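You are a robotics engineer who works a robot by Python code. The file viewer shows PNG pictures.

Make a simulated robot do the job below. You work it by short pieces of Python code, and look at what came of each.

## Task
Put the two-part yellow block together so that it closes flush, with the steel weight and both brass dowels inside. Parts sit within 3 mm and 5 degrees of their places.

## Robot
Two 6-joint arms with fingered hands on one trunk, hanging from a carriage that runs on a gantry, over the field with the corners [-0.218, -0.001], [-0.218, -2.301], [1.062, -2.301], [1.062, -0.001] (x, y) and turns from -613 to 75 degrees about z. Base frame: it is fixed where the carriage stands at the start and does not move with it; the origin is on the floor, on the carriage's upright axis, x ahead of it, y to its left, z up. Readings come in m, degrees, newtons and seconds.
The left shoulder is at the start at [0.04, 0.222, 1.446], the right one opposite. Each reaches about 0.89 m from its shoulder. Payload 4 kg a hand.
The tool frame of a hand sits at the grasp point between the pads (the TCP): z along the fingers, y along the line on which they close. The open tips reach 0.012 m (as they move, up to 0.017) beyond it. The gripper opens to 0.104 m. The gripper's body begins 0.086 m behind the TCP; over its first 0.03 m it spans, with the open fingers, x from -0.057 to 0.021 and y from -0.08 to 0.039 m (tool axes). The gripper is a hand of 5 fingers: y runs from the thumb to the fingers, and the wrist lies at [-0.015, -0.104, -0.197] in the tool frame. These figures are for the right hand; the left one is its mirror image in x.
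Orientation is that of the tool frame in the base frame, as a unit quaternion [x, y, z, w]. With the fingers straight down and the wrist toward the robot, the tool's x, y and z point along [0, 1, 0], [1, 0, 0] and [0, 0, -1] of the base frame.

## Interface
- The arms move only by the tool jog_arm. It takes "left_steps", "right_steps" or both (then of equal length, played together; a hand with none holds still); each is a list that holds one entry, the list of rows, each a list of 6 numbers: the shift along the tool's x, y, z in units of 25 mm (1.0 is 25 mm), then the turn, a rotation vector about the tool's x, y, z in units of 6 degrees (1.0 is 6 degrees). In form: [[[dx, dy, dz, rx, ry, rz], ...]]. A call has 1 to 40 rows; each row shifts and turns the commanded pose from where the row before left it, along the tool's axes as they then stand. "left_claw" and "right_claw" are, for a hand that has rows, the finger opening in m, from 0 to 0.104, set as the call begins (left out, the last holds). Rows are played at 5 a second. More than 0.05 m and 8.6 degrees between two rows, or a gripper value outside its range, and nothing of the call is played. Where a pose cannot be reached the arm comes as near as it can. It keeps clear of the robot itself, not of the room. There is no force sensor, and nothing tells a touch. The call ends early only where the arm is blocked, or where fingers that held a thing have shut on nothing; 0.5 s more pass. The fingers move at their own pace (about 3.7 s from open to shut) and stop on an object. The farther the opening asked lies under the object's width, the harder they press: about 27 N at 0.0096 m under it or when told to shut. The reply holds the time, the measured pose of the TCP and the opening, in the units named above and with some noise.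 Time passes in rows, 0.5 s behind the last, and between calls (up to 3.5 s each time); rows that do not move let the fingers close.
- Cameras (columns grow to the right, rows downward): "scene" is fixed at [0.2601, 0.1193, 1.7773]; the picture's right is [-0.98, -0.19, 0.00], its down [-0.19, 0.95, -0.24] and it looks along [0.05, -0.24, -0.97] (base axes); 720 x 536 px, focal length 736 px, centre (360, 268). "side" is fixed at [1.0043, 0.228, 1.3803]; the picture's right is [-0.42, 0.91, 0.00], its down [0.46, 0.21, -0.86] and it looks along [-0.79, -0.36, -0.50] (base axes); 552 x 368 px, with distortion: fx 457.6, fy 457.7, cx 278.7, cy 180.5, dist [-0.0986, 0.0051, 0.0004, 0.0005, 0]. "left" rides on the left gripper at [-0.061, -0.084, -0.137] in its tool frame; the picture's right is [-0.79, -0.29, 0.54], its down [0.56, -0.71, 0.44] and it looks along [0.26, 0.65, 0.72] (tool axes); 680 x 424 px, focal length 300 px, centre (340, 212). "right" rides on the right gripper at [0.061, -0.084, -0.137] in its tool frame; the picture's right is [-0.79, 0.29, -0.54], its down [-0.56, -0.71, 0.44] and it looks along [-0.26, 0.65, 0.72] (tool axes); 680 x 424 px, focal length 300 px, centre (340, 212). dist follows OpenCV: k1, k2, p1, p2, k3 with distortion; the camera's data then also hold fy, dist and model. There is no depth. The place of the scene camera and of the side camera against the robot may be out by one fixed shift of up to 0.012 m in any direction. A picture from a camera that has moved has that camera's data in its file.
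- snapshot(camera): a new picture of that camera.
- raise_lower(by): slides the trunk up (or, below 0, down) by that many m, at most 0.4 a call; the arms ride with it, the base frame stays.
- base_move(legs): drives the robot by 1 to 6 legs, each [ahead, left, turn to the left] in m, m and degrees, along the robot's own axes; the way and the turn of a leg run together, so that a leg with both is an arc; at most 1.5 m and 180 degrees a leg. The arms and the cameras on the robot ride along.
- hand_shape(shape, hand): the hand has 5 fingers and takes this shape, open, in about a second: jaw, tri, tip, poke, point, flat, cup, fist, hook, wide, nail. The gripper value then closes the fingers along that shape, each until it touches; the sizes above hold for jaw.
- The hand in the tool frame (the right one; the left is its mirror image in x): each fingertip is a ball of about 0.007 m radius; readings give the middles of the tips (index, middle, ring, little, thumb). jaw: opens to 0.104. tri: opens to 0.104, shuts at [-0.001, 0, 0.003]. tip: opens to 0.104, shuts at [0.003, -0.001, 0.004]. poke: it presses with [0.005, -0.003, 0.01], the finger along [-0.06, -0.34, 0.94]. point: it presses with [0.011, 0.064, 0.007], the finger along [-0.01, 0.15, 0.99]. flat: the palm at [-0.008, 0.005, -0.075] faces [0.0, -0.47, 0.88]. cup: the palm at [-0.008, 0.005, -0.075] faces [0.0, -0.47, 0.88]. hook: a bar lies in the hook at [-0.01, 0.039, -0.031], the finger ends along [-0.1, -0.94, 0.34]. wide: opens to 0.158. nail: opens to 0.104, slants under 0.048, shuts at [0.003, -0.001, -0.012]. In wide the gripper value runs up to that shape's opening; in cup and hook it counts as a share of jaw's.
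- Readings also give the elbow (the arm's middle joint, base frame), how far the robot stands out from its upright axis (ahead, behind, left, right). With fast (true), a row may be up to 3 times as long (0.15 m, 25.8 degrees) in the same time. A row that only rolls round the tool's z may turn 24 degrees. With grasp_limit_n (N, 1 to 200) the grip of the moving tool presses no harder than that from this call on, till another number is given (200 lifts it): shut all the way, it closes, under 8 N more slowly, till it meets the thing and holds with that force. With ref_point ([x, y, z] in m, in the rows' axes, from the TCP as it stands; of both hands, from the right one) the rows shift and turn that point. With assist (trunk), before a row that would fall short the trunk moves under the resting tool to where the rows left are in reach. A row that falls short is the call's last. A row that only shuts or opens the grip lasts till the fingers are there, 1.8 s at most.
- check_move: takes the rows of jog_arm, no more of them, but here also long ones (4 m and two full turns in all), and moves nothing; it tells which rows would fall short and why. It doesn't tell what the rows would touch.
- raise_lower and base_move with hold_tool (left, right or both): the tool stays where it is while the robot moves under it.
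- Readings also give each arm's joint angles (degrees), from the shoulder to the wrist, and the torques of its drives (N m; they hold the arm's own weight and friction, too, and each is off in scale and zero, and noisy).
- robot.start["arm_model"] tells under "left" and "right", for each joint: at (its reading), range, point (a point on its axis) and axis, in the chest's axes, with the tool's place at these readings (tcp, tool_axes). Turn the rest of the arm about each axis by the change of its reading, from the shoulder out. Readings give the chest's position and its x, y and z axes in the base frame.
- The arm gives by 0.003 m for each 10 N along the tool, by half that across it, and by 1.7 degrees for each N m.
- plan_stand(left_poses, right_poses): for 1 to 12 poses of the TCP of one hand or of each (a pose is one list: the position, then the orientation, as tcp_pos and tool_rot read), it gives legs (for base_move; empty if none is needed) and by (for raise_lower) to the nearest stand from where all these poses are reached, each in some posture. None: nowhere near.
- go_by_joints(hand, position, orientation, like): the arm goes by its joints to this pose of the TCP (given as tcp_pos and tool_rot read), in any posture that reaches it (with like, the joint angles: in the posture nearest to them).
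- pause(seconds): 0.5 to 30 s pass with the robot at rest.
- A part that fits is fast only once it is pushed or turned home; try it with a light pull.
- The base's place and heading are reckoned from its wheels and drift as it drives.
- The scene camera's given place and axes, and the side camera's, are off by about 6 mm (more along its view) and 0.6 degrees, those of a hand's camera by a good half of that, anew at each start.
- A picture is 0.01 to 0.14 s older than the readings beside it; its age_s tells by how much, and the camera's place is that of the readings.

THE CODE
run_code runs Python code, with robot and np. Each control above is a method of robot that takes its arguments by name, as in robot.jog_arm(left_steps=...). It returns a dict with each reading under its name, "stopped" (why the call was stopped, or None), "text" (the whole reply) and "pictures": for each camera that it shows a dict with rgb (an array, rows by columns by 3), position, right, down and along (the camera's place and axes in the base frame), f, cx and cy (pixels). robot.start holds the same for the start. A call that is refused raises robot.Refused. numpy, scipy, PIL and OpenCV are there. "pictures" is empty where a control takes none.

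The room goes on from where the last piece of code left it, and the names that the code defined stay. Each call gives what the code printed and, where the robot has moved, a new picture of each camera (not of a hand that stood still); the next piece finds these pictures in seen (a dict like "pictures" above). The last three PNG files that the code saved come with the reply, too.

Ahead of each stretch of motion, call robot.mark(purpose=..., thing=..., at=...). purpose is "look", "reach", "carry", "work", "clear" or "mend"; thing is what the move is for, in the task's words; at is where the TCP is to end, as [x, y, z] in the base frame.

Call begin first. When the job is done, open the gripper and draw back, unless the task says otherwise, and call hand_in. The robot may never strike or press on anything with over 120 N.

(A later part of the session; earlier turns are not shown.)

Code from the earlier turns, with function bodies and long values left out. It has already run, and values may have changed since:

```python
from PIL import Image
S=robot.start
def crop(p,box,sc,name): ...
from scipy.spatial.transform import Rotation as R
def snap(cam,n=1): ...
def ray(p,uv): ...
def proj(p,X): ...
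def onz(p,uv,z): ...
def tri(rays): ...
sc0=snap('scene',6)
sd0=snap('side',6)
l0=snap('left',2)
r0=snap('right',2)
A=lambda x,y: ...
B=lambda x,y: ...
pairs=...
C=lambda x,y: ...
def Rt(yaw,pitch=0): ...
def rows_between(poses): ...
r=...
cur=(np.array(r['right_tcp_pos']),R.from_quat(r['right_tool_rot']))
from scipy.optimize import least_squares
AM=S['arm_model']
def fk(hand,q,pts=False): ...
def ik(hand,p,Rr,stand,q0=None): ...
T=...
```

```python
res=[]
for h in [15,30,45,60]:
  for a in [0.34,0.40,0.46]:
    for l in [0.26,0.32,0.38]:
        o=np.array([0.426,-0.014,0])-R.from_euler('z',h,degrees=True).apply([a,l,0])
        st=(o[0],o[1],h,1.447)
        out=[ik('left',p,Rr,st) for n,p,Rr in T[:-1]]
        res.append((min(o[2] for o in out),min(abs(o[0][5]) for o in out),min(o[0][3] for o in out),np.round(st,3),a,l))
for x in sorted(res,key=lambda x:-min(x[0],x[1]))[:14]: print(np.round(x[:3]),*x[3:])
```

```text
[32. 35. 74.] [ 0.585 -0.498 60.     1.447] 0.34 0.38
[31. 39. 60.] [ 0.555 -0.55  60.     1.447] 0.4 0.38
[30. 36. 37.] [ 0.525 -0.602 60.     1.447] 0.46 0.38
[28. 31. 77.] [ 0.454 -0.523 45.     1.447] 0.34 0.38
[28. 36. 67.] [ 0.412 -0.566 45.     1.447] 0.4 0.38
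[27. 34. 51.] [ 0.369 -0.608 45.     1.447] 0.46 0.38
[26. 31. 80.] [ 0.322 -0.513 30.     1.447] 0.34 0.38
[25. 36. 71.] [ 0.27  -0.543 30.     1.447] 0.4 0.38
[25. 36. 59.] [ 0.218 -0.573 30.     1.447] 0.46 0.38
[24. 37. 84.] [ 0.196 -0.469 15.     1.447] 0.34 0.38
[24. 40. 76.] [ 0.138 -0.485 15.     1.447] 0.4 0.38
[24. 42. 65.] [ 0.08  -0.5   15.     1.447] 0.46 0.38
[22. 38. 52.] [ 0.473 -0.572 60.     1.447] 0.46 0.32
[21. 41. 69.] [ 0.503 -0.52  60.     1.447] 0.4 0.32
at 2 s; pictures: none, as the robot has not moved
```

```python
robot.mark(purpose='reach',thing='steel weight',at=[0.439,0.047,0.833])
r=robot.base_move(legs=[[0.1375,-0.581,30]])
print(r['text'])
```

```text
clock: 5.0
left_tcp_pos: [0.6423, -0.0232, 1.1279]
left_tool_rot: [0.507, 0.862, 0.0, 0.0]
left_opening: 0.1037
left_shape: jaw
left_fingertips: [[-0.0109, 0.0581, 0.0035], [0.0103, 0.059, 0.0036], [0.0309, 0.0593, 0.0004], [0.0542, 0.0551, -0.0184], [-0.0005, -0.0591, 0.002]]
left_joint angles: [24.1, -1.6, 0.0, 106.9, -1.6, -94.0, -0.5]
left_joint torques: [14.8, -0.06, -0.37, 5.74, -0.67, 0.69, 0.03]
left_elbow: [0.3519, -0.2426, 1.1436]
right_tcp_pos: [0.8173, -0.4839, 1.0515]
right_tool_rot: [0.509, 0.861, 0.003, -0.001]
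right_opening: 0.1036
right_shape: jaw
right_fingertips: [[0.0106, 0.0577, 0.0038], [-0.0103, 0.0589, 0.0043], [-0.0309, 0.0587, 0.0006], [-0.0554, 0.0554, -0.0179], [0.0002, -0.0589, 0.0016]]
right_joint angles: [7.6, 18.5, 0.0, 113.1, -163.8, 82.5, -172.5]
right_joint torques: [9.86, 4.2, -0.23, 7.02, 0.68, -0.72, -0.04]
right_elbow: [0.5363, -0.7608, 1.1266]
trunk travel left (down, up): [-0.699, 0.101]
robot x, y, heading: [0.2741, -0.527, 28.9]
stands out: [0.641, 0.094, 0.326, 0.395]
chest position: [0.2747, -0.5273, 1.4473]
chest axes: [[0.8745, 0.485, -0.0001], [-0.485, 0.8745, 0.0003], [0.0002, -0.0002, 1.0]]
at 5 s; pictures: scene, right, left, side
```

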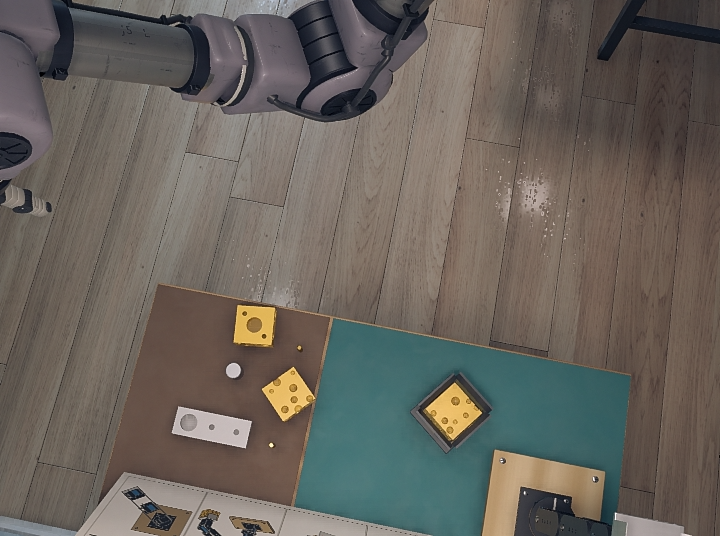

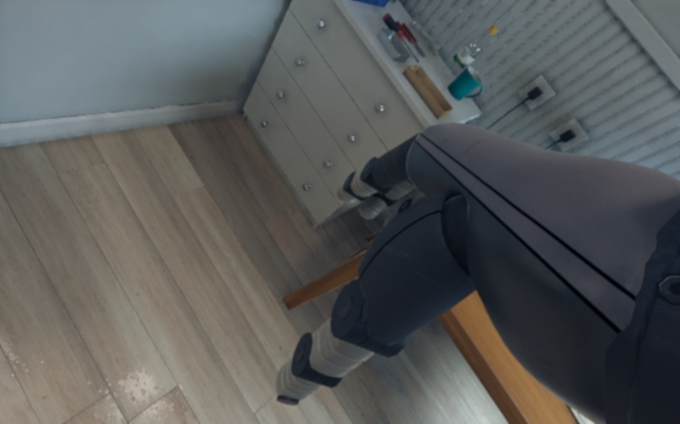

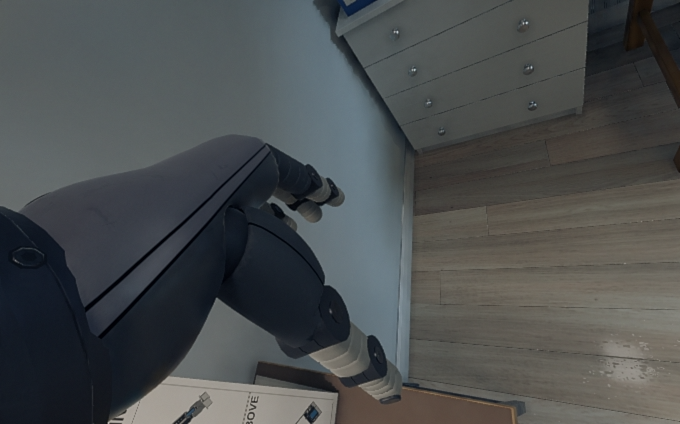

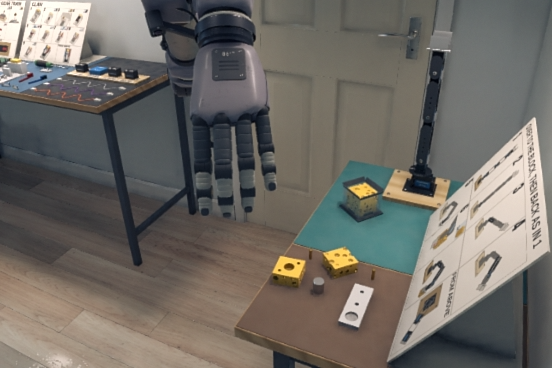

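```python
LOG=[]
def Rl(yaw,lean=0,pitch=0):
    # lean>0: the hand leans toward its camera side (tool -x)
    return Rt(yaw,pitch)*R.from_euler('y',lean,degrees=True)
def meas(r): return np.array(r['left_tcp_pos']),R.from_quat(r['left_tool_rot'])
def path(start,wps,step=0.03,rstep=6,ease=True):
    P=[np.array(start[0])]+[np.array(w[0],float) for w in wps]; Q=[start[1]]+[w[1] for w in wps]
    L=[max(np.linalg.norm(P[i+1]-P[i])/step,np.degrees((Q[i].inv()*Q[i+1]).magnitude())/rstep,1e-6) for i in range(len(wps))]
    cs=np.r_[0,np.cumsum(L)]; n=int(np.ceil(cs[-1]*(1.3 if ease else 1)-1e-6)); n=max(n,1)
    u=np.arange(1,n+1)/n
    if ease and n>2: u=0.5*u+0.5*(0.5-0.5*np.cos(np.pi*u))
    out=[start]
    for s in u*cs[-1]:
        i=min(np.searchsorted(cs,s,side='right')-1,len(L)-1); t=(s-cs[i])/L[i]
        out.append((P[i]+(P[i+1]-P[i])*t,Q[i]*R.from_rotvec((Q[i].inv()*Q[i+1]).as_rotvec()*t)))
    return out
def report(r):
    p,Rm=meas(r)
    print('t',r['clock'],'stopped',r['stopped'],'tcp',p,'err mm',((p-CMD[0])*1000).round(2),'rot err',np.degrees((Rm*CMD[1].inv()).as_rotvec()).round(2),'open',r['left_opening'])
    print(' tips',r['left_fingertips'],'q',r['left_joint angles'],'tau',r['left_joint torques'],'chest',r['chest position'])
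def go(wps,claw=None,step=0.03,rstep=6,extra=0,ease=True,**kw):
    global CMD,last
    ps=path(CMD,wps,step,rstep,ease) if wps else [CMD]
    rows=rows_between(ps)+[[0.0]*6]*extra
    if claw is not None: kw['left_claw']=claw
    r=robot.jog_arm(left_steps=[rows],**kw); CMD=ps[-1]; last=r; report(r)
    return r
def rec(name,r=None):
    r=r or last
    e=dict(name=name,r=r,cmd=CMD,left=snap('left',4),side=snap('side',4),scene=snap('scene',4)); LOG.append(e); return e
print(Rl(60,20).apply([-0.061,-0.084,-0.137]))
st=(0.2747,-0.5273,29,1.4473)
for n,p,_ in T[:5]: print(n,ik('left',p,Rl(58,20),st))
r=robot.hand_shape(shape='tip',hand='left'); print(r['left_fingertips'],r['left_opening'])
CMD=meas(r)
tgt=(np.array([0.445,0.035,0.915]),Rl(58,20))
print(robot.check_move(left_steps=[rows_between(path(CMD,[tgt]))])['text'])
```

```text
[ 0.0482 -0.1248  0.1079]
w (array([ -1.4903,   6.8472,   0.    ,  73.4279, -34.1386, -51.4097,  40.7864]), np.float64(2.766645901486611e-09), np.float64(29.847183569553934))
h1 (array([ -8.074 ,  -1.4651,   0.    ,  83.6949, -41.6856, -55.4965,  39.8952]), np.float64(2.5524751794249956e-09), np.float64(21.534925689340657))
h2 (array([-10.4494,   3.9703,   0.    ,  85.7107, -36.1848, -54.933 ,  39.7464]), np.float64(5.670135650457321e-09), np.float64(26.97029044139342))
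d1 (array([-16.2103,   7.9981,   0.    ,  86.7619, -34.3624, -51.3053,  43.4667]), np.float64(3.890878449725236e-13), np.float64(30.998092117106474))
d2 (array([ -3.0473,  19.3329,   0.    ,  70.3013, -21.2783, -45.6666,  39.4716]), np.float64(1.1581093527633272e-08), np.float64(42.332906118023956))
[[-0.0114, 0.0562, 0.0028], [0.01, -0.0027, -0.043], [0.0261, -0.0085, -0.0502], [0.0422, -0.0098, -0.0564], [-0.0005, -0.0591, 0.002]] 0.0992
every row is in reach
left fingertips at the last pose, as now bent (base frame): [[0.483, 0.079, 0.907], [0.447, 0.03, 0.958], [0.434, 0.032, 0.971], [0.422, 0.037, 0.981], [0.413, -0.014, 0.912]]
at 6 s; pictures: scene, left, side
```

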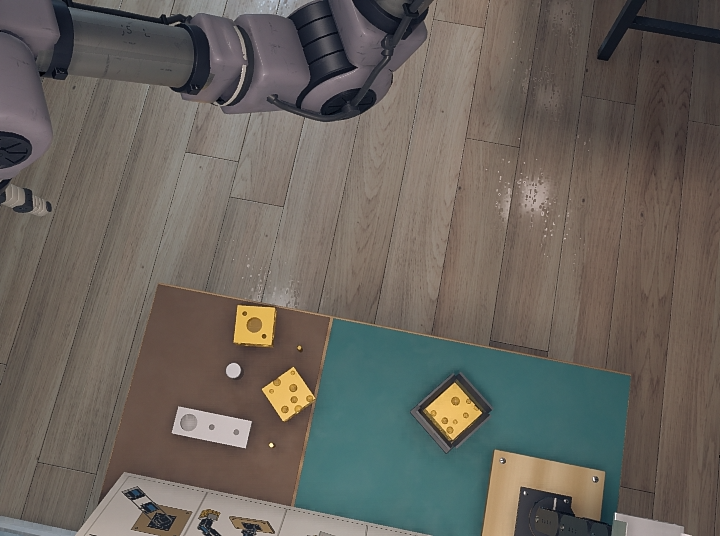

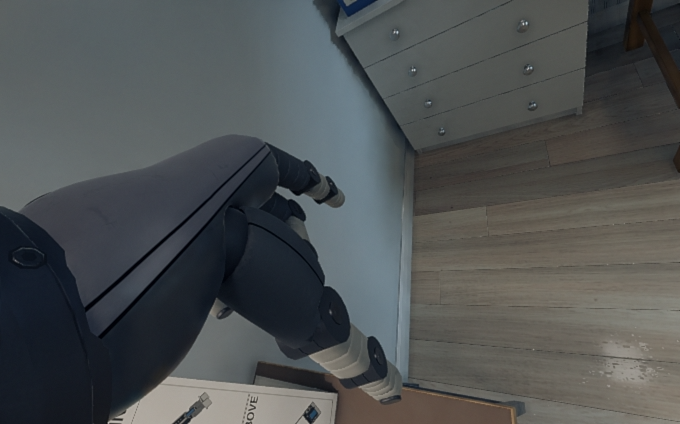

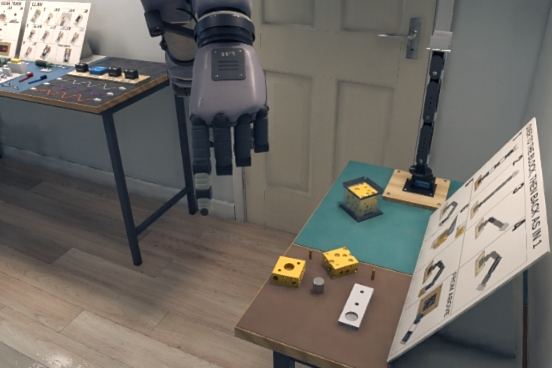

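```python
last=r; e0=rec('start_tip')
go([tgt],claw=0.036)
e1=rec('hover_w')
crop(e1['left'],(280,200,560,424),4,'a.png')
```

```text
t 9.0 stopped None tcp [0.4435 0.034  0.9143] err mm [-1.5 -1.  -0.7] rot err [ 0.15 -0.25 -0.24] open 0.0367
 tips [[-0.0078, 0.0238, 0.0036], [0.0091, -0.0036, -0.0473], [0.025, -0.0073, -0.0546], [0.0413, -0.009, -0.0627], [0.0001, -0.0267, 0.0033]] q [-4.4, 6.3, 0.0, 93.4, -29.2, -65.8, 30.6] tau [7.53, 2.57, -0.05, 6.87, -1.42, 0.37, -0.03] chest [0.275, -0.5278, 1.4473]
at 9 s; pictures: scene, left, side, a.png
```

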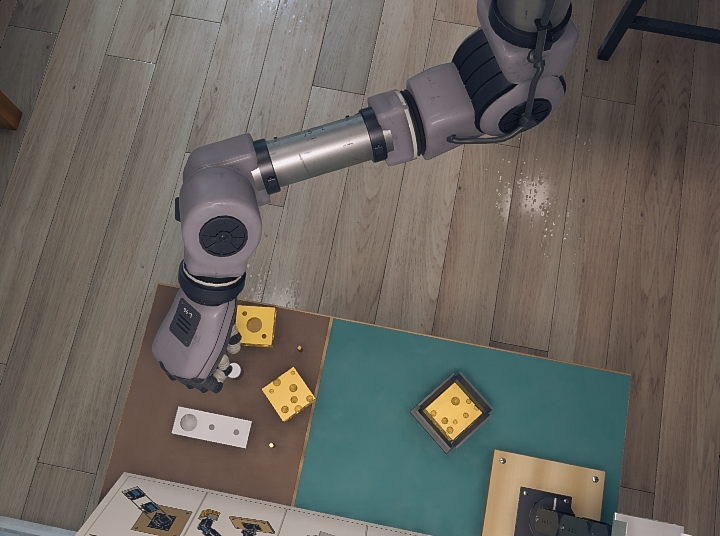

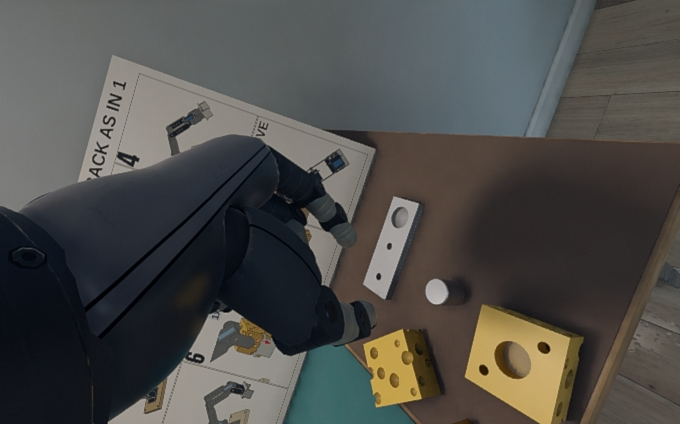

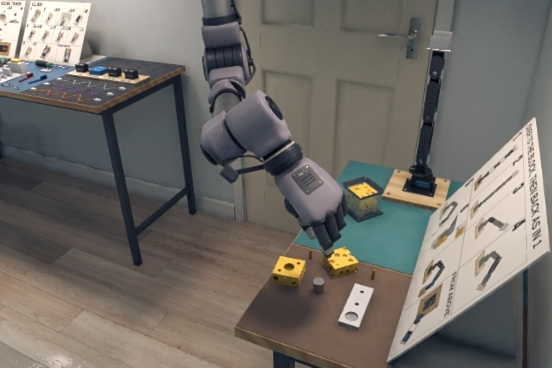

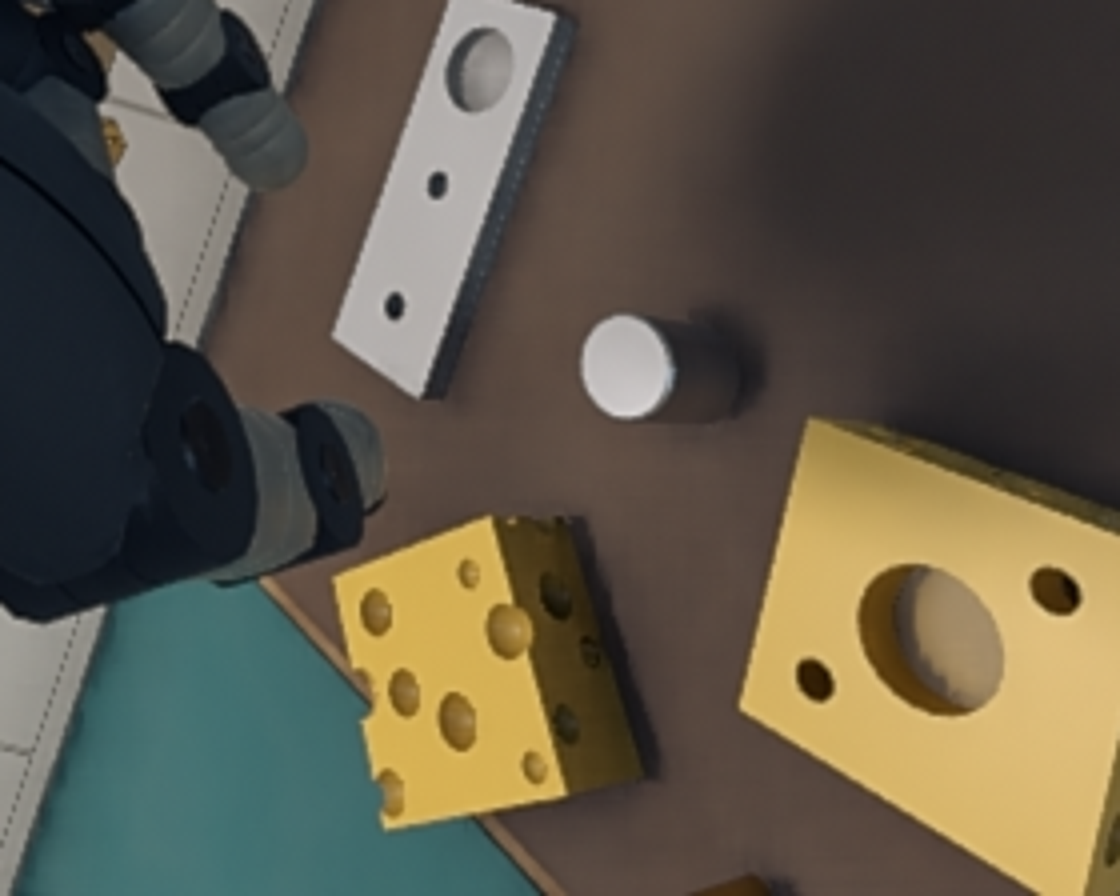

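```python
from scipy.ndimage import map_coordinates, gaussian_filter1d
from PIL import ImageDraw
def samp(p,uv):
    im=p['rgb'].astype(float)
    if '_c' not in p:
        from scipy.ndimage import spline_filter
        p['_c']=[spline_filter(im[...,c],3) for c in range(3)]
    return np.stack([map_coordinates(p['_c'][c],[uv[...,1]-.5,uv[...,0]-.5],order=3,prefilter=False,mode='nearest') for c in range(3)],-1)
def edges(p,uv,n,s=3):
    t=np.arange(-s-1,s+1.01,0.1)
    V=samp(p,uv[:,None,:]+t[None,:,None]*n[:,None,:])
    G=np.linalg.norm(gaussian_filter1d(V,5,axis=1,order=1),axis=2)*10
    G[:,:10]=0;G[:,-10:]=0
    i=G.argmax(1); g=G.max(1)
    E=uv+t[i][:,None]*n; H,W=p['rgb'].shape[:2]
    ok=(i>10)&(i<len(t)-11)&(E[:,0]>2)&(E[:,0]<W-2)&(E[:,1]>2)&(E[:,1]<H-2)
    return E,g,ok
def bp(p,E,z): return np.array([onz(p,e,z) for e in E])
def fitcirc(p,c,rad,s=3,arc=(0,360),fixr=False,it=3,gmin=3):
    c=np.array(c,float)
    for k in range(it):
        a=np.radians(np.linspace(arc[0],arc[1],48,endpoint=False)); U=np.stack([np.cos(a),np.sin(a),0*a],1); Tn=np.stack([-np.sin(a),np.cos(a),0*a],1)
        uv=proj(p,c+rad*U); t=proj(p,c+rad*U+1e-5*Tn)-uv; t/=np.linalg.norm(t,axis=1)[:,None]; n=t[:,::-1]*[1,-1]
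        E,g,ok=edges(p,uv,n,s if k==0 else min(s,2)); X=bp(p,E[ok&(g>gmin)],c[2])
        f=lambda v:(np.linalg.norm(X[:,:2]-v[:2],axis=1)-(rad if fixr else v[2]))*1000
        so=least_squares(f,[c[0],c[1],rad],loss='soft_l1',f_scale=0.1,x_scale=1e-3)
        c[:2]=so.x[:2]; rad=rad if fixr else so.x[2]
    return c,rad,np.median(abs(so.fun))
def fitline(p,a,b,s=3,rng=(0.08,0.92)):
    a=np.array(a,float);b=np.array(b,float)
    t=np.linspace(*rng,40)[:,None]; d=(b-a)/np.linalg.norm(b-a); n=np.array([d[1],-d[0]])
    E,g,ok=edges(p,a+t*(b-a),np.tile(n,(40,1)),s); E=E[ok&(g>3)]
    x=(E-a)@d;y=(E-a)@n
    so=least_squares(lambda v:v[0]+v[1]*x-y,[np.median(y),0],loss='cauchy',f_scale=0.2)
    A_=a+n*so.x[0];B_=b+n*(so.x[0]+so.x[1]*np.linalg.norm(b-a))
    return np.cross(np.r_[A_,1],np.r_[B_,1])
def fitquad(p,Q,s=3):
    Q=np.array(Q,float)
    for k in range(2):
        L=[fitline(p,Q[i],Q[(i+1)%4],s if k==0 else 2) for i in range(4)]
        Q=np.array([(lambda h:h[:2]/h[2])(np.cross(L[i-1],L[i])) for i in range(4)])
    return Q
X0={k:tri([ray(sc0,A(*a)),ray(sd0,B(*b))])[0] for k,(a,b) in pairs.items()}
RAD={'h1':.003,'h2':.003,'pk':.0102,'w':.0098,'d1':.0026,'d2':.0026}
def features(p,guess,verbose=True,s=3):
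    F={}
    for q in 'btp':
        ks=[q+str(i) for i in (1,2,3,4)]
        if all(k in guess for k in ks):
            for k,uv in zip(ks,fitquad(p,[guess[k] for k in ks],s)): F[k]=uv
    for k in RAD:
        if k in guess:
            c,rad,e=fitcirc(p,onz(p,guess[k],X0[k][2]),RAD[k],s=min(s,2) if p['f']>400 else s)
            F[k]=proj(p,c)[0]
            if verbose: print(k,c,'dia',round(rad*2000,2),'res',round(e,3))
    return F
Fsc=features(sc0,{k:A(*v[0]) for k,v in pairs.items()},s=1.5)
Fsd=features(sd0,{k:B(*v[1]) for k,v in pairs.items() if k not in('d1','d2','h1','h2')},s=1.5)
for k in('h1','h2'): Fsd[k]=np.array(B(*pairs[k][1]))
D=lambda x,y:(280+x/4,200+y/4)
g1={'b1':(571,338),'b2':(548,432),'b3':D(740,707),'b4':D(810,418),'h1':D(1055,590),'h2':D(815,680),'pk':D(930,640),'w':D(627,366),'t1':D(566,796),'t2':D(385,829),'t3':D(333,579),'t4':D(491,517),'p1':D(557,12),'p2':D(422,398),'p3':D(332,336),'p4':(394,196)}
F1=features(e1['left'],g1)
def show(p,box,sc,name,pts=(),curves=(),gain=1,gamma=1):
    a=np.clip(((p['rgb']/255.)**gamma)*255*gain,0,255).astype(np.uint8)
    im=Image.fromarray(a).crop(box); im=im.resize((im.width*sc,im.height*sc),Image.BICUBIC); d=ImageDraw.Draw(im)
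    for u in pts:
        x,y=(np.array(u)-box[:2])*sc; d.line([x-5,y,x+5,y],fill='red'); d.line([x,y-5,x,y+5],fill='red')
    cols=['red','lime','cyan','magenta','white','orange']
    for i,c in enumerate(curves):
        d.line([tuple(v) for v in (np.array(c)-box[:2])*sc],fill=cols[i%6])
    im.save(name)
show(e1['left'],(340,185,600,424),4,'a.png',F1.values())
for k in F1: print(k,(onz(e1['left'],F1[k],X0[k][2])-X0[k])*1000)
for e in LOG:
    p,Rm=meas(e['r']); c=e['left']; print(Rm.inv().apply(c['position']-p),Rm.inv().apply(c['along']),Rm.inv().apply(c['right']))
```

```text
h1 [ 0.4406 -0.0234  0.8362] dia 6.11 res 0.088
h2 [0.4093 0.0007 0.8362] dia 5.96 res 0.089
pk [ 0.425  -0.0114  0.836 ] dia 20.24 res 0.081
w [0.4379 0.051  0.8359] dia 19.05 res 0.105
d1 [0.3618 0.0061 0.8343] dia 4.57 res 0.064
d2 [0.37   0.1318 0.8362] dia 5.0 res 0.157
pk [ 0.4265 -0.0171  0.836 ] dia 18.58 res 0.151
w [0.4395 0.0441 0.8359] dia 19.39 res 0.324
h1 [ 0.4435 -0.0415  0.8362] dia 5.57 res 0.036
h2 [ 0.415  -0.0193  0.8362] dia 5.42 res 0.043
pk [ 0.4292 -0.0304  0.836 ] dia 18.57 res 0.051
w [0.4413 0.0264 0.8359] dia 17.2 res 0.067
b1 [  1.0063 -14.6934   0.    ]
b2 [  4.9053 -12.6595   0.    ]
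b3 [  6.0635 -17.5999   0.    ]
b4 [  1.8805 -19.2196   0.    ]
t1 [  8.7063 -18.709    0.    ]
t2 [ 12.4376 -21.1831   0.    ]
t3 [  9.4906 -23.6105   0.    ]
t4 [  6.3234 -21.8925   0.    ]
p1 [ -1.8844 -27.3646   0.    ]
p2 [  6.1741 -25.9029   0.    ]
p3 [  6.6048 -28.3784   0.    ]
p4 [ -1.4123 -28.8455   0.    ]
h1 [  1.9441 -15.0665   0.    ]
h2 [  4.7172 -16.6766   0.    ]
pk [  3.3492 -15.9954   0.    ]
w [  2.4931 -20.9582   0.    ]
[-0.0616 -0.0857 -0.1369] [0.2573 0.6465 0.7182] [-0.7886 -0.289   0.5427]
[-0.0602 -0.0841 -0.1362] [0.2556 0.6465 0.7189] [-0.7889 -0.2904  0.5416]
at 9 s; pictures: a.png
```

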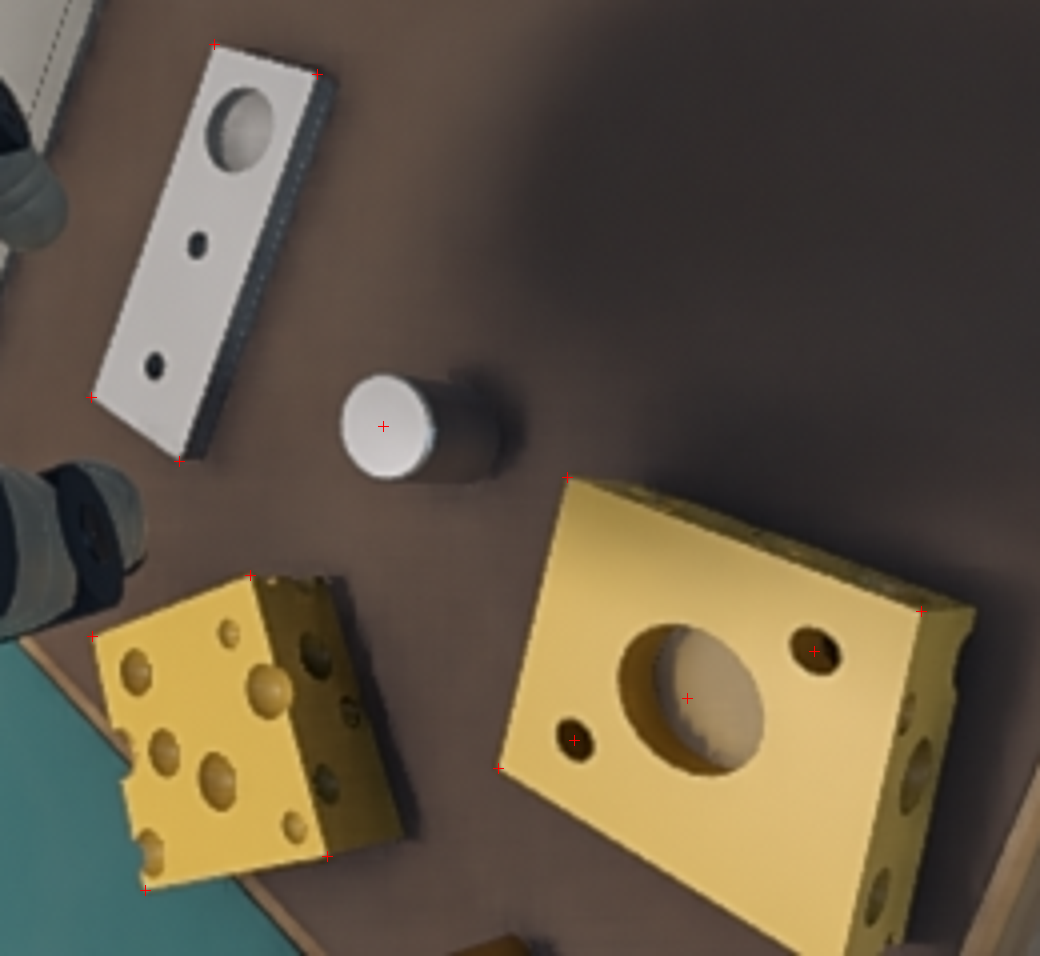

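```python
def camR(p): 
    return R.from_matrix(np.stack([p['right'],p['down'],p['along']],1))
def adj(p,v):
    q=dict(p); Rc=camR(p); M=(Rc*R.from_rotvec(v[3:6])).as_matrix()
    q['position']=p['position']+Rc.apply(v[:3]); q['right'],q['down'],q['along']=M.T
    return q
def fkw(r):
    a,b=fk('left',r['left_joint angles']); Rc=R.from_matrix(np.array(r['chest axes']).T)
    return Rc.apply(a)+r['chest position'],Rc*b
def cmp():
  for e in LOG:
    c=e['left']; print(e['name'])
    for nm,(p,Rm) in [('cmd',e['cmd']),('read',meas(e['r'])),('fk',fkw(e['r']))]:
        print('   ',nm,(Rm.inv().apply(c['position']-p)*1000).round(1),np.degrees((Rm.inv()*camR(c)).as_rotvec()).round(2))
cmp()
def points(v):
    z,zp,sz=v[0],v[1],v[2]; X={}
    def sq(q,c,yaw,sg):
        Rz=R.from_euler('z',yaw)
        for i,s in enumerate(sg): X[q+str(i+1)]=np.r_[c,z]+Rz.apply([s[0]*sz/2,s[1]*sz/2,0])
        return Rz
    Rz=sq('b',v[3:5],v[5],[(1,-1),(-1,-1),(-1,1),(1,1)]); X['pk']=np.r_[v[3:5],z]
    X['h1']=X['pk']+Rz.apply([v[6],-v[6],0]); X['h2']=2*X['pk']-X['h1']
    sq('t',v[7:9],v[9],[(-1,-1),(-1,1),(1,1),(1,-1)]); X['t']=np.r_[v[7:9],z]
    X['w']=v[10:13]; X['d1']=np.r_[v[13:15],v[17]]; X['d2']=np.r_[v[15:17],v[17]]
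    for i in range(4): X['p%d'%(i+1)]=np.r_[v[18+2*i:20+2*i],zp]
    return X
v0=np.r_[.82,.807,.05,X0['pk'][:2],.146,.014,.363,.062,.83,X0['w'][:2],.82,X0['d1'][:2],X0['d2'][:2],.82,np.concatenate([X0['p%d'%i][:2] for i in(1,2,3,4)])]
VIEWS=[(e1['left'],F1)]
def ba(extra=None):
    n=len(VIEWS)
    def f(x):
        X=points(x[:26]); out=[]
        cams=[(adj(sc0,x[26:32]),Fsc,.15),(adj(sd0,x[32:38]),Fsd,.35)]+[(adj(p,x[38:44]+x[44+6*i:50+6*i]),F,.2) for i,(p,F) in enumerate(VIEWS)]
        for p,F,sg in cams:
            out.append(((proj(p,np.array([X[k] for k in F]))-np.array(list(F.values())))/sg).ravel())
        out+= [x[26:29]/.012,x[29:32]/.012,x[32:35]/.012,x[35:38]/.012,x[38:41]/.003,x[41:44]/.005,[(x[17]-x[0]+.001)/.002],[(x[2]-.05)/.0003]]
        for i in range(n): out+=[x[44+6*i:47+6*i]/PN,x[47+6*i:50+6*i]/RN]
        if extra: out.append(extra(x))
        return np.concatenate(out)
    so=least_squares(f,np.r_[v0,np.zeros(18+6*n)],loss='soft_l1',f_scale=2,x_scale=1e-3)
    sd=np.sqrt(np.diag(np.linalg.inv(so.jac.T@so.jac)))
    return so.x,sd,so
PN,RN=.0003,.001
x,sd,so=ba(); X=points(x[:26])
print(so.cost,len(so.fun)); print(x[:26]);print(x[26:].reshape(-1,6));print(sd[:13]); print({k:X[k] for k in['w','pk','h1','h2','d1','d2','t']})
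print(so.fun.round(1))
def circ(c,rad,ax=(0,0,1)):
    ax=np.array(ax,float);ax/=np.linalg.norm(ax);u=np.cross(ax,[.3,.9,.1]);u/=np.linalg.norm(u);v=np.cross(ax,u);a=np.linspace(0,2*np.pi,49)[:,None]
    return c+rad*(np.cos(a)*u+np.sin(a)*v)
def sph(p,c,rad=.007): return proj(p,circ(c,rad,c-p['position']))
def tipsw(r,pose=None):
    p,Rm=pose or meas(r); return [p+Rm.apply(r['left_fingertips'][i]) for i in(0,4)]
pl=adj(e1['left'],x[38:44]);ps=adj(e1['scene'],x[26:32]);pd=adj(e1['side'],x[32:38])
for k in['w','pk','h1','h2']: print(k,fitcirc(pl,X[k],RAD[k]))
show(pl,(300,200,420,340),7,'a.png',curves=[sph(pl,t) for t in tipsw(last)])
show(ps,(195,315,275,405),10,'b.png',curves=[sph(ps,t) for t in tipsw(last)])
show(pd,(290,205,370,285),10,'c.png',curves=[sph(pd,t) for t in tipsw(last)])
```

```text
start_tip
    cmd [ -61.6  -85.7 -136.9] [ -35.06  -47.41 -140.8 ]
    read [ -61.6  -85.7 -136.9] [ -35.06  -47.41 -140.8 ]
    fk [ -61.8  -84.7 -136.9] [ -35.06  -47.42 -140.78]
hover_w
    cmd [ -59.2  -86.6 -135. ] [ -34.8   -47.9  -140.63]
    read [ -60.2  -84.1 -136.2] [ -34.92  -47.42 -140.78]
    fk [ -60.3  -84.3 -136. ] [ -35.12  -47.46 -140.76]
11.311797310537223 126
[ 0.8144  0.7991  0.0499  0.4219 -0.0233  0.1272  0.0143  0.3586  0.0561  0.8109  0.4353  0.0403  0.8141  0.3574 -0.005   0.3664  0.1229  0.8134  0.4979
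  0.0978  0.3993  0.0981  0.3995  0.1332  0.4979  0.133 ]
[[ 0.0089  0.0007  0.0049  0.0072 -0.0006  0.0042]
 [-0.0042  0.0079 -0.0118 -0.0021  0.0018  0.009 ]
 [-0.0004  0.0002 -0.0002 -0.0021  0.0001 -0.0005]
 [-0.      0.     -0.     -0.0001  0.     -0.    ]]
[0.0032 0.0033 0.0003 0.003  0.0029 0.0046 0.0001 0.0031 0.0031 0.0048 0.003  0.003  0.0033]
{'w': array([0.4353, 0.0403, 0.8141]), 'pk': array([ 0.4219, -0.0233,  0.8144]), 'h1': array([ 0.4379, -0.0356,  0.8144]), 'h2': array([ 0.4059, -0.0109,  0.8144]), 'd1': array([ 0.3574, -0.005 ,  0.8134]), 'd2': array([0.3664, 0.1229, 0.8134]), 't': array([0.3586, 0.0561, 0.8144])}
[-0.1 -0.4  0.8  0.6 -1.1  1.4  0.1 -0.6 -0.3 -0.   0.3  0.4  0.3 -0.8 -0.5  0.1 -0.5 -0.2  0.6 -0.9  0.3  0.3  0.1  0.2 -0.3 -0.   0.3 -0.   0.  -0.1 -0.2
  0.1 -0.   0.  -0.  -0.   0.2 -0.1 -0.5 -0.  -0.9 -0.3  0.5 -0.6  0.5  0.2  0.6  0.1 -0.5 -0.4  0.3 -0.3 -0.1  0.2  0.1  0.1 -0.4  0.2 -0.2  0.3 -0.2 -0.2
  0.4 -0.5 -0.1  0.6  0.1  0.6 -0.6  0.2  1.   0.2  0.2 -0.  -0.3 -0.7  0.2 -0.6 -1.2  0.1  1.   0.3  0.1  0.3 -0.2  0.5 -0.9 -0.8  0.4 -0.1  0.2  0.  -0.1
 -0.   0.4  0.2 -0.5  0.1  0.2  0.1  0.7  0.1  0.4  0.6 -0.1  0.4 -0.4  0.7 -1.  -0.2  0.1  0.8 -0.1  0.1 -0.1 -0.4  0.  -0.1 -0.  -0.2 -0.   0.  -0.  -0.1
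  0.  -0. ]
w (array([0.4353, 0.0403, 0.8141]), np.float64(0.009624077078989277), np.float64(0.07708230814324445))
pk (array([ 0.422 , -0.0233,  0.8144]), np.float64(0.010375448739163316), np.float64(0.05682555106224785))
h1 (array([ 0.4379, -0.0356,  0.8144]), np.float64(0.0031212049318447834), np.float64(0.04996975941823399))
h2 (array([ 0.4059, -0.0109,  0.8144]), np.float64(0.0030295092858092284), np.float64(0.05736262632887465))
at 9 s; pictures: a.png, b.png, c.png
```

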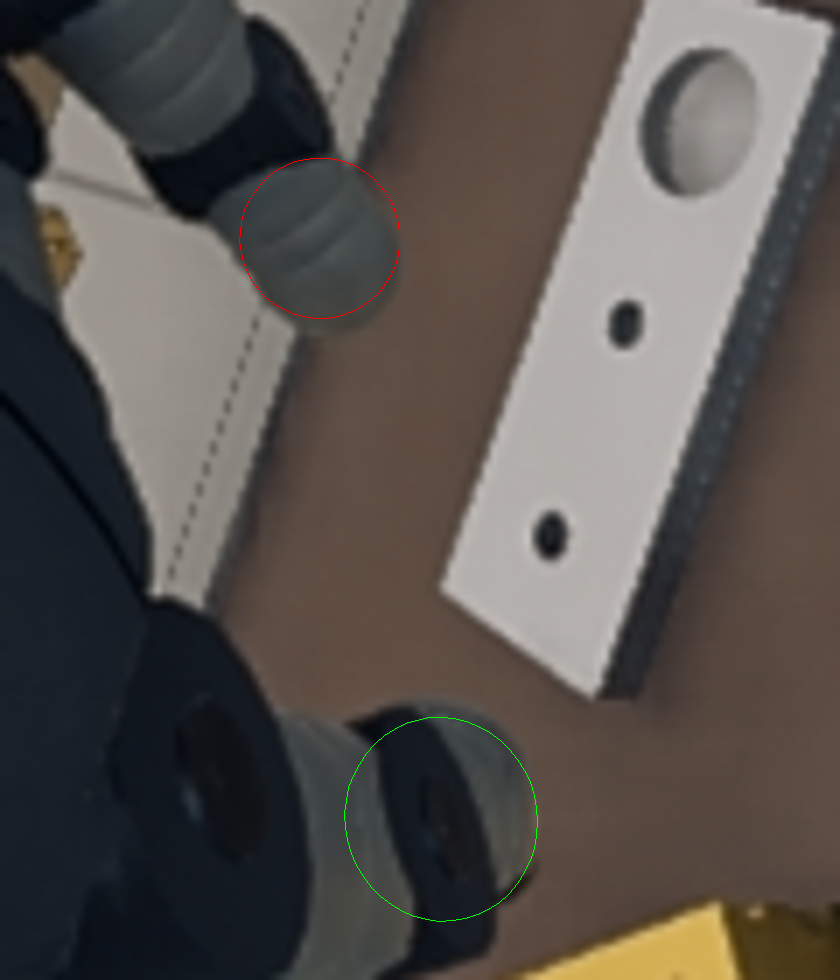

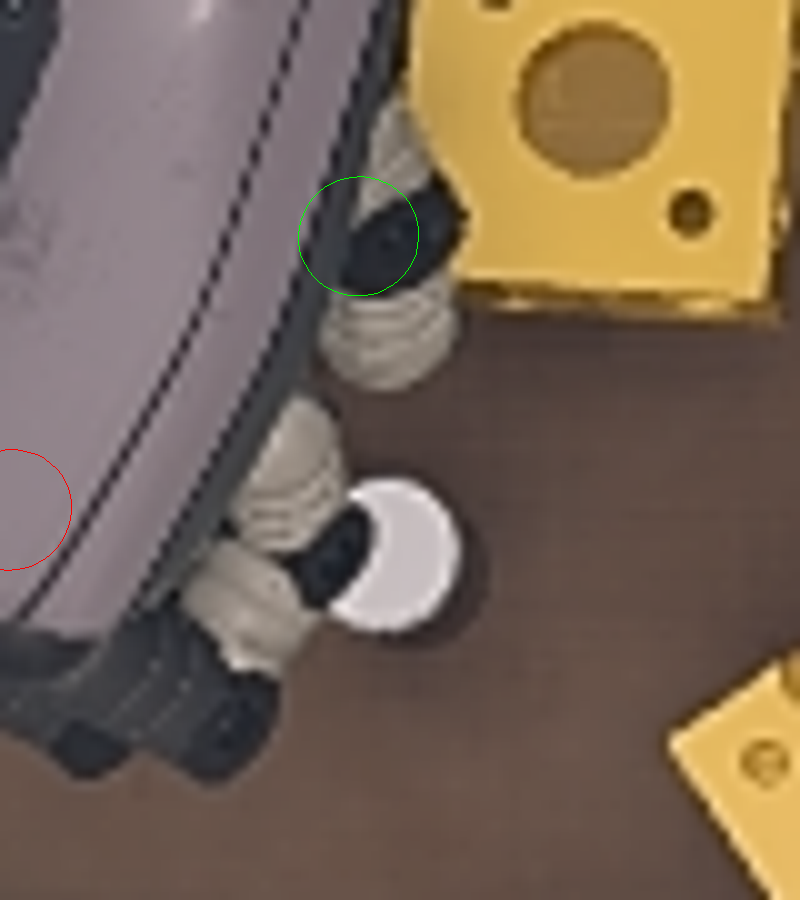

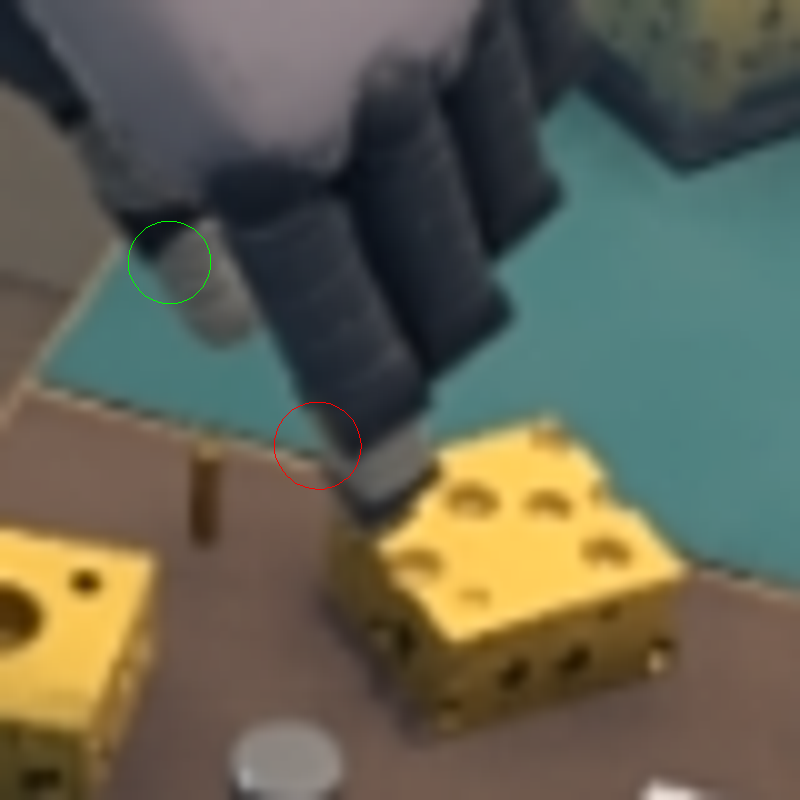

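```python
def arcpts(p,c,rad,arc,s=2,n=14):
    a=np.radians(np.linspace(*arc,n)); N=np.stack([np.cos(a),np.sin(a)],1)
    E,g,ok=edges(p,np.array(c)+rad*N,N,s); return E[ok&(g>2)]
def fitc2(E):
    so=least_squares(lambda v:np.linalg.norm(E-v[:2],axis=1)-v[2],np.r_[E.mean(0),8],loss='soft_l1',f_scale=.2); return so.x
p=e1['left']
Ei=arcpts(p,(300+328/7,200+258/7),10.6,(-40,130)); Et=arcpts(p,(300+432/7,200+800/7),14.5,(-95,15))
Es=arcpts(e1['scene'],(195+39,315+32.4),6.6,(-10,170)); Ed=arcpts(e1['side'],(290+21.8,205+30.8),4,(50,170),s=1.5)
for E in(Ei,Et,Es,Ed): print(fitc2(E))
show(p,(315,205,395,335),8,'a.png',np.r_[Ei,Et],gamma=.7)
show(e0['left'],(290,165,360,230),12,'b.png',curves=[sph(e0['left'],t) for t in tipsw(e0['r'])],gamma=.7)
show(e0['left'],(345,345,425,420),12,'c.png',curves=[sph(e0['left'],t) for t in tipsw(e0['r'])],gamma=.7)
```

```text
[346.7798 237.3409  10.4864]
[362.2449 314.2743  13.6658]
[233.4646 347.0577   6.917 ]
[312.2373 235.4275   4.2775]
at 9 s; pictures: a.png, b.png, c.png
```

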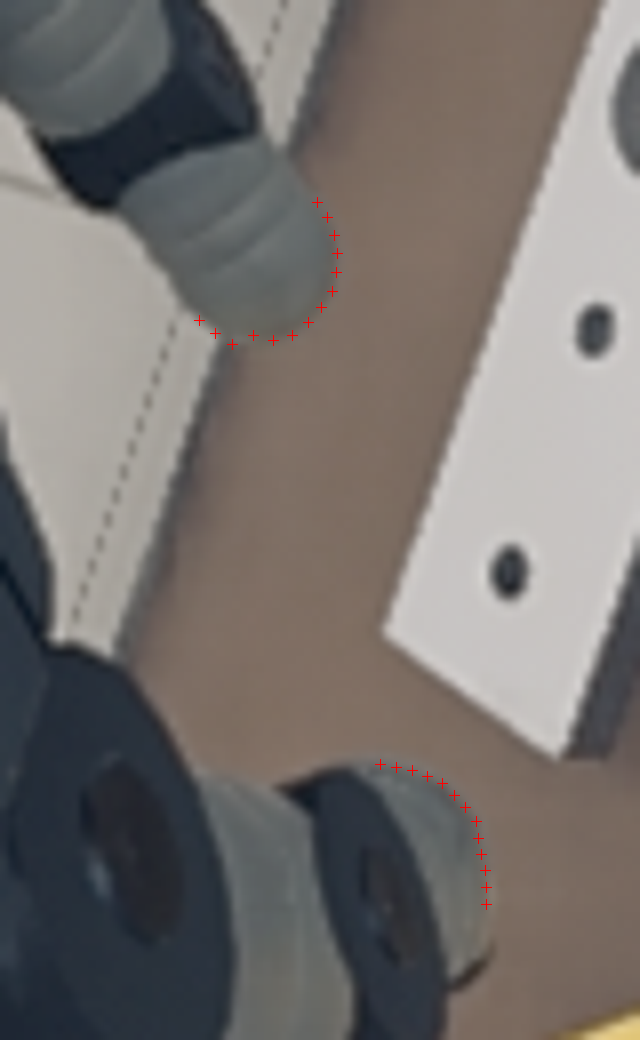

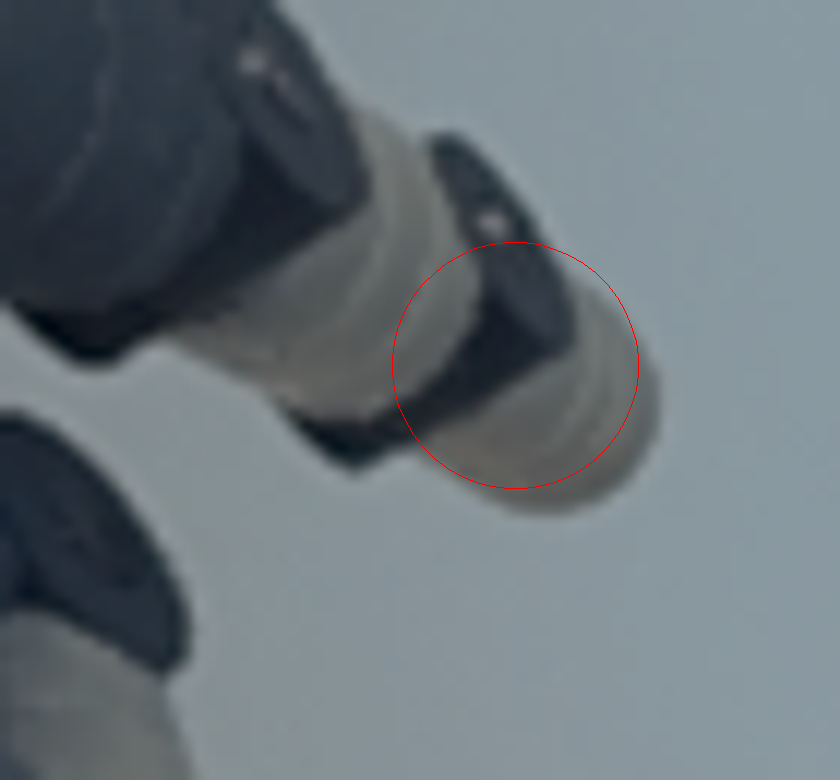

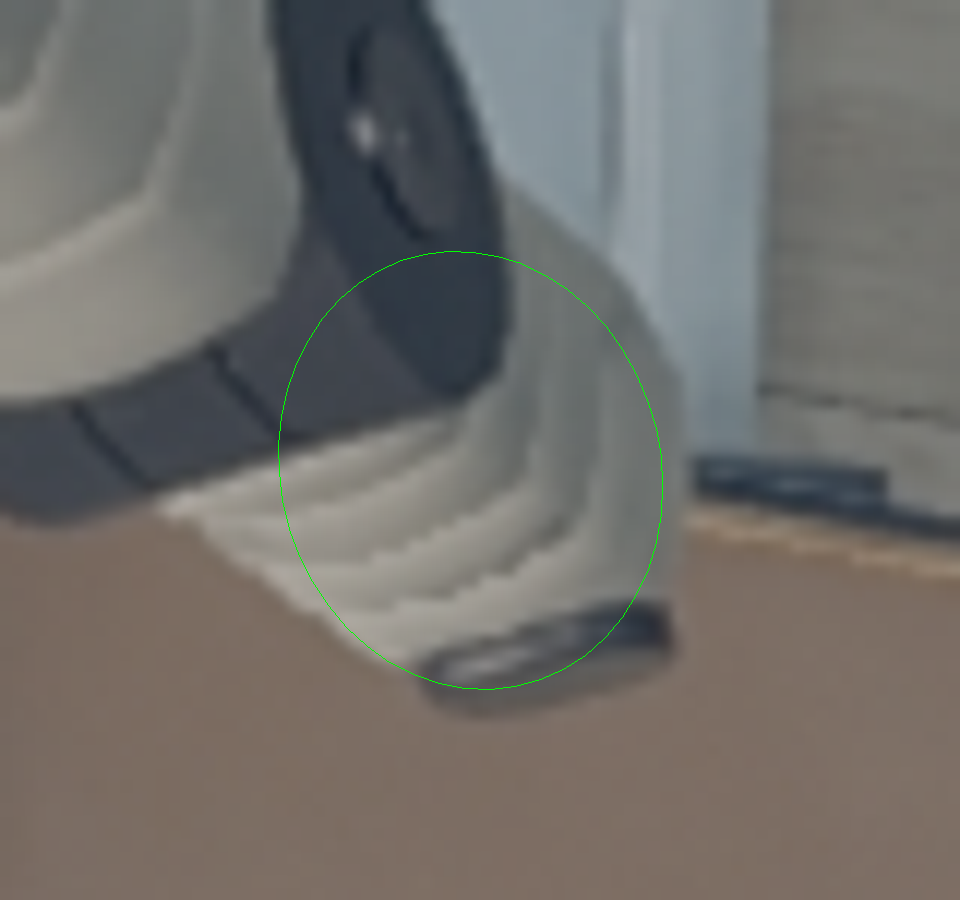

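```python
Ei0=arcpts(e0['left'],(290+545/12,165+402/12),9.5,(-50,120)); ci0=fitc2(Ei0); print(ci0)
# nominal camera-in-tool transform, as the readings give it
Tc=np.array([-0.0608,-0.0844,-0.1365]); Rc_=meas(e1['r'])[1].inv()*camR(e1['left'])
def toolpose(c):
    Rm=camR(c)*Rc_.inv(); return c['position']-Rm.apply(Tc),Rm
TIPOBS=[('left',e0,0,ci0[:2],.5),('left',e1,0,fitc2(Ei)[:2],.5),('left',e1,1,fitc2(Et)[:2]+[0,1],2),('scene',e1,1,fitc2(Es)[:2],1),('side',e1,1,fitc2(Ed)[:2],.8)]
def extra(x):
    out=[]
    for cam,e,i,uv,sg in TIPOBS:
        v={'left':x[38:44],'scene':x[26:32],'side':x[32:38]}[cam]
        out.append((proj(adj(e[cam],v),tipsw(e['r'],toolpose(e['left']))[i])[0]-uv)/sg)
    return np.concatenate(out)
def solve():
    global x,sd,so,X
    x,sd,so=ba(extra); X=points(x[:26])
    print(so.cost,len(so.fun),'size',x[2],'yaws',np.degrees(x[[5,9]]));print(x[26:].reshape(-1,6));print('sd',sd[:13]); print({k:X[k] for k in['w','pk','h1','h2','d1','d2','t']}); print(extra(x))
solve()
pl=adj(e1['left'],x[38:44])
def vert(p,xy,uv):
    o,d=ray(p,uv); t=np.dot(np.array(xy[:2])-o[:2],d[:2])/np.dot(d[:2],d[:2]); return o+t*d
print('lid foot',vert(pl,X['t1'],(340+401/4,185+834/4))-X['t1'])
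Z=np.array([0,0,1.])
show(pl,(400,265,560,400),7,'a.png',curves=[proj(pl,circ(X['w']-Z*.024,.0097)),proj(pl,circ(X['pk']-Z*.0125,.01035))],gamma=.6)
```

```text
[335.4527 198.4342   9.5255]
18.35721330338131 136 size 0.04959146853213541 yaws [ 7.333  46.5069]
[[ 0.006  -0.0072  0.0055  0.008  -0.0004  0.0034]
 [-0.0111  0.0019 -0.01   -0.0021  0.0012  0.0086]
 [-0.0015 -0.0023 -0.0092 -0.0032  0.0003 -0.0006]
 [ 0.     -0.     -0.0001 -0.0001  0.     -0.0001]]
sd [0.0011 0.0012 0.0003 0.0006 0.0009 0.0044 0.0001 0.0008 0.0009 0.0046 0.0005 0.0009 0.0011]
{'w': array([0.4381, 0.033 , 0.8223]), 'pk': array([ 0.4248, -0.0301,  0.8226]), 'h1': array([ 0.4407, -0.0423,  0.8226]), 'h2': array([ 0.409 , -0.0178,  0.8226]), 'd1': array([ 0.3608, -0.012 ,  0.8216]), 'd2': array([0.3696, 0.115 , 0.8216]), 't': array([0.3619, 0.0486, 0.8226])}
[ 0.8385  0.9794 -0.9429 -0.9713  0.2396  0.0467 -0.2915 -0.5798 -0.56   -0.7179]
lid foot [ 0.0005  0.0006 -0.0235]
at 9 s; pictures: a.png
```

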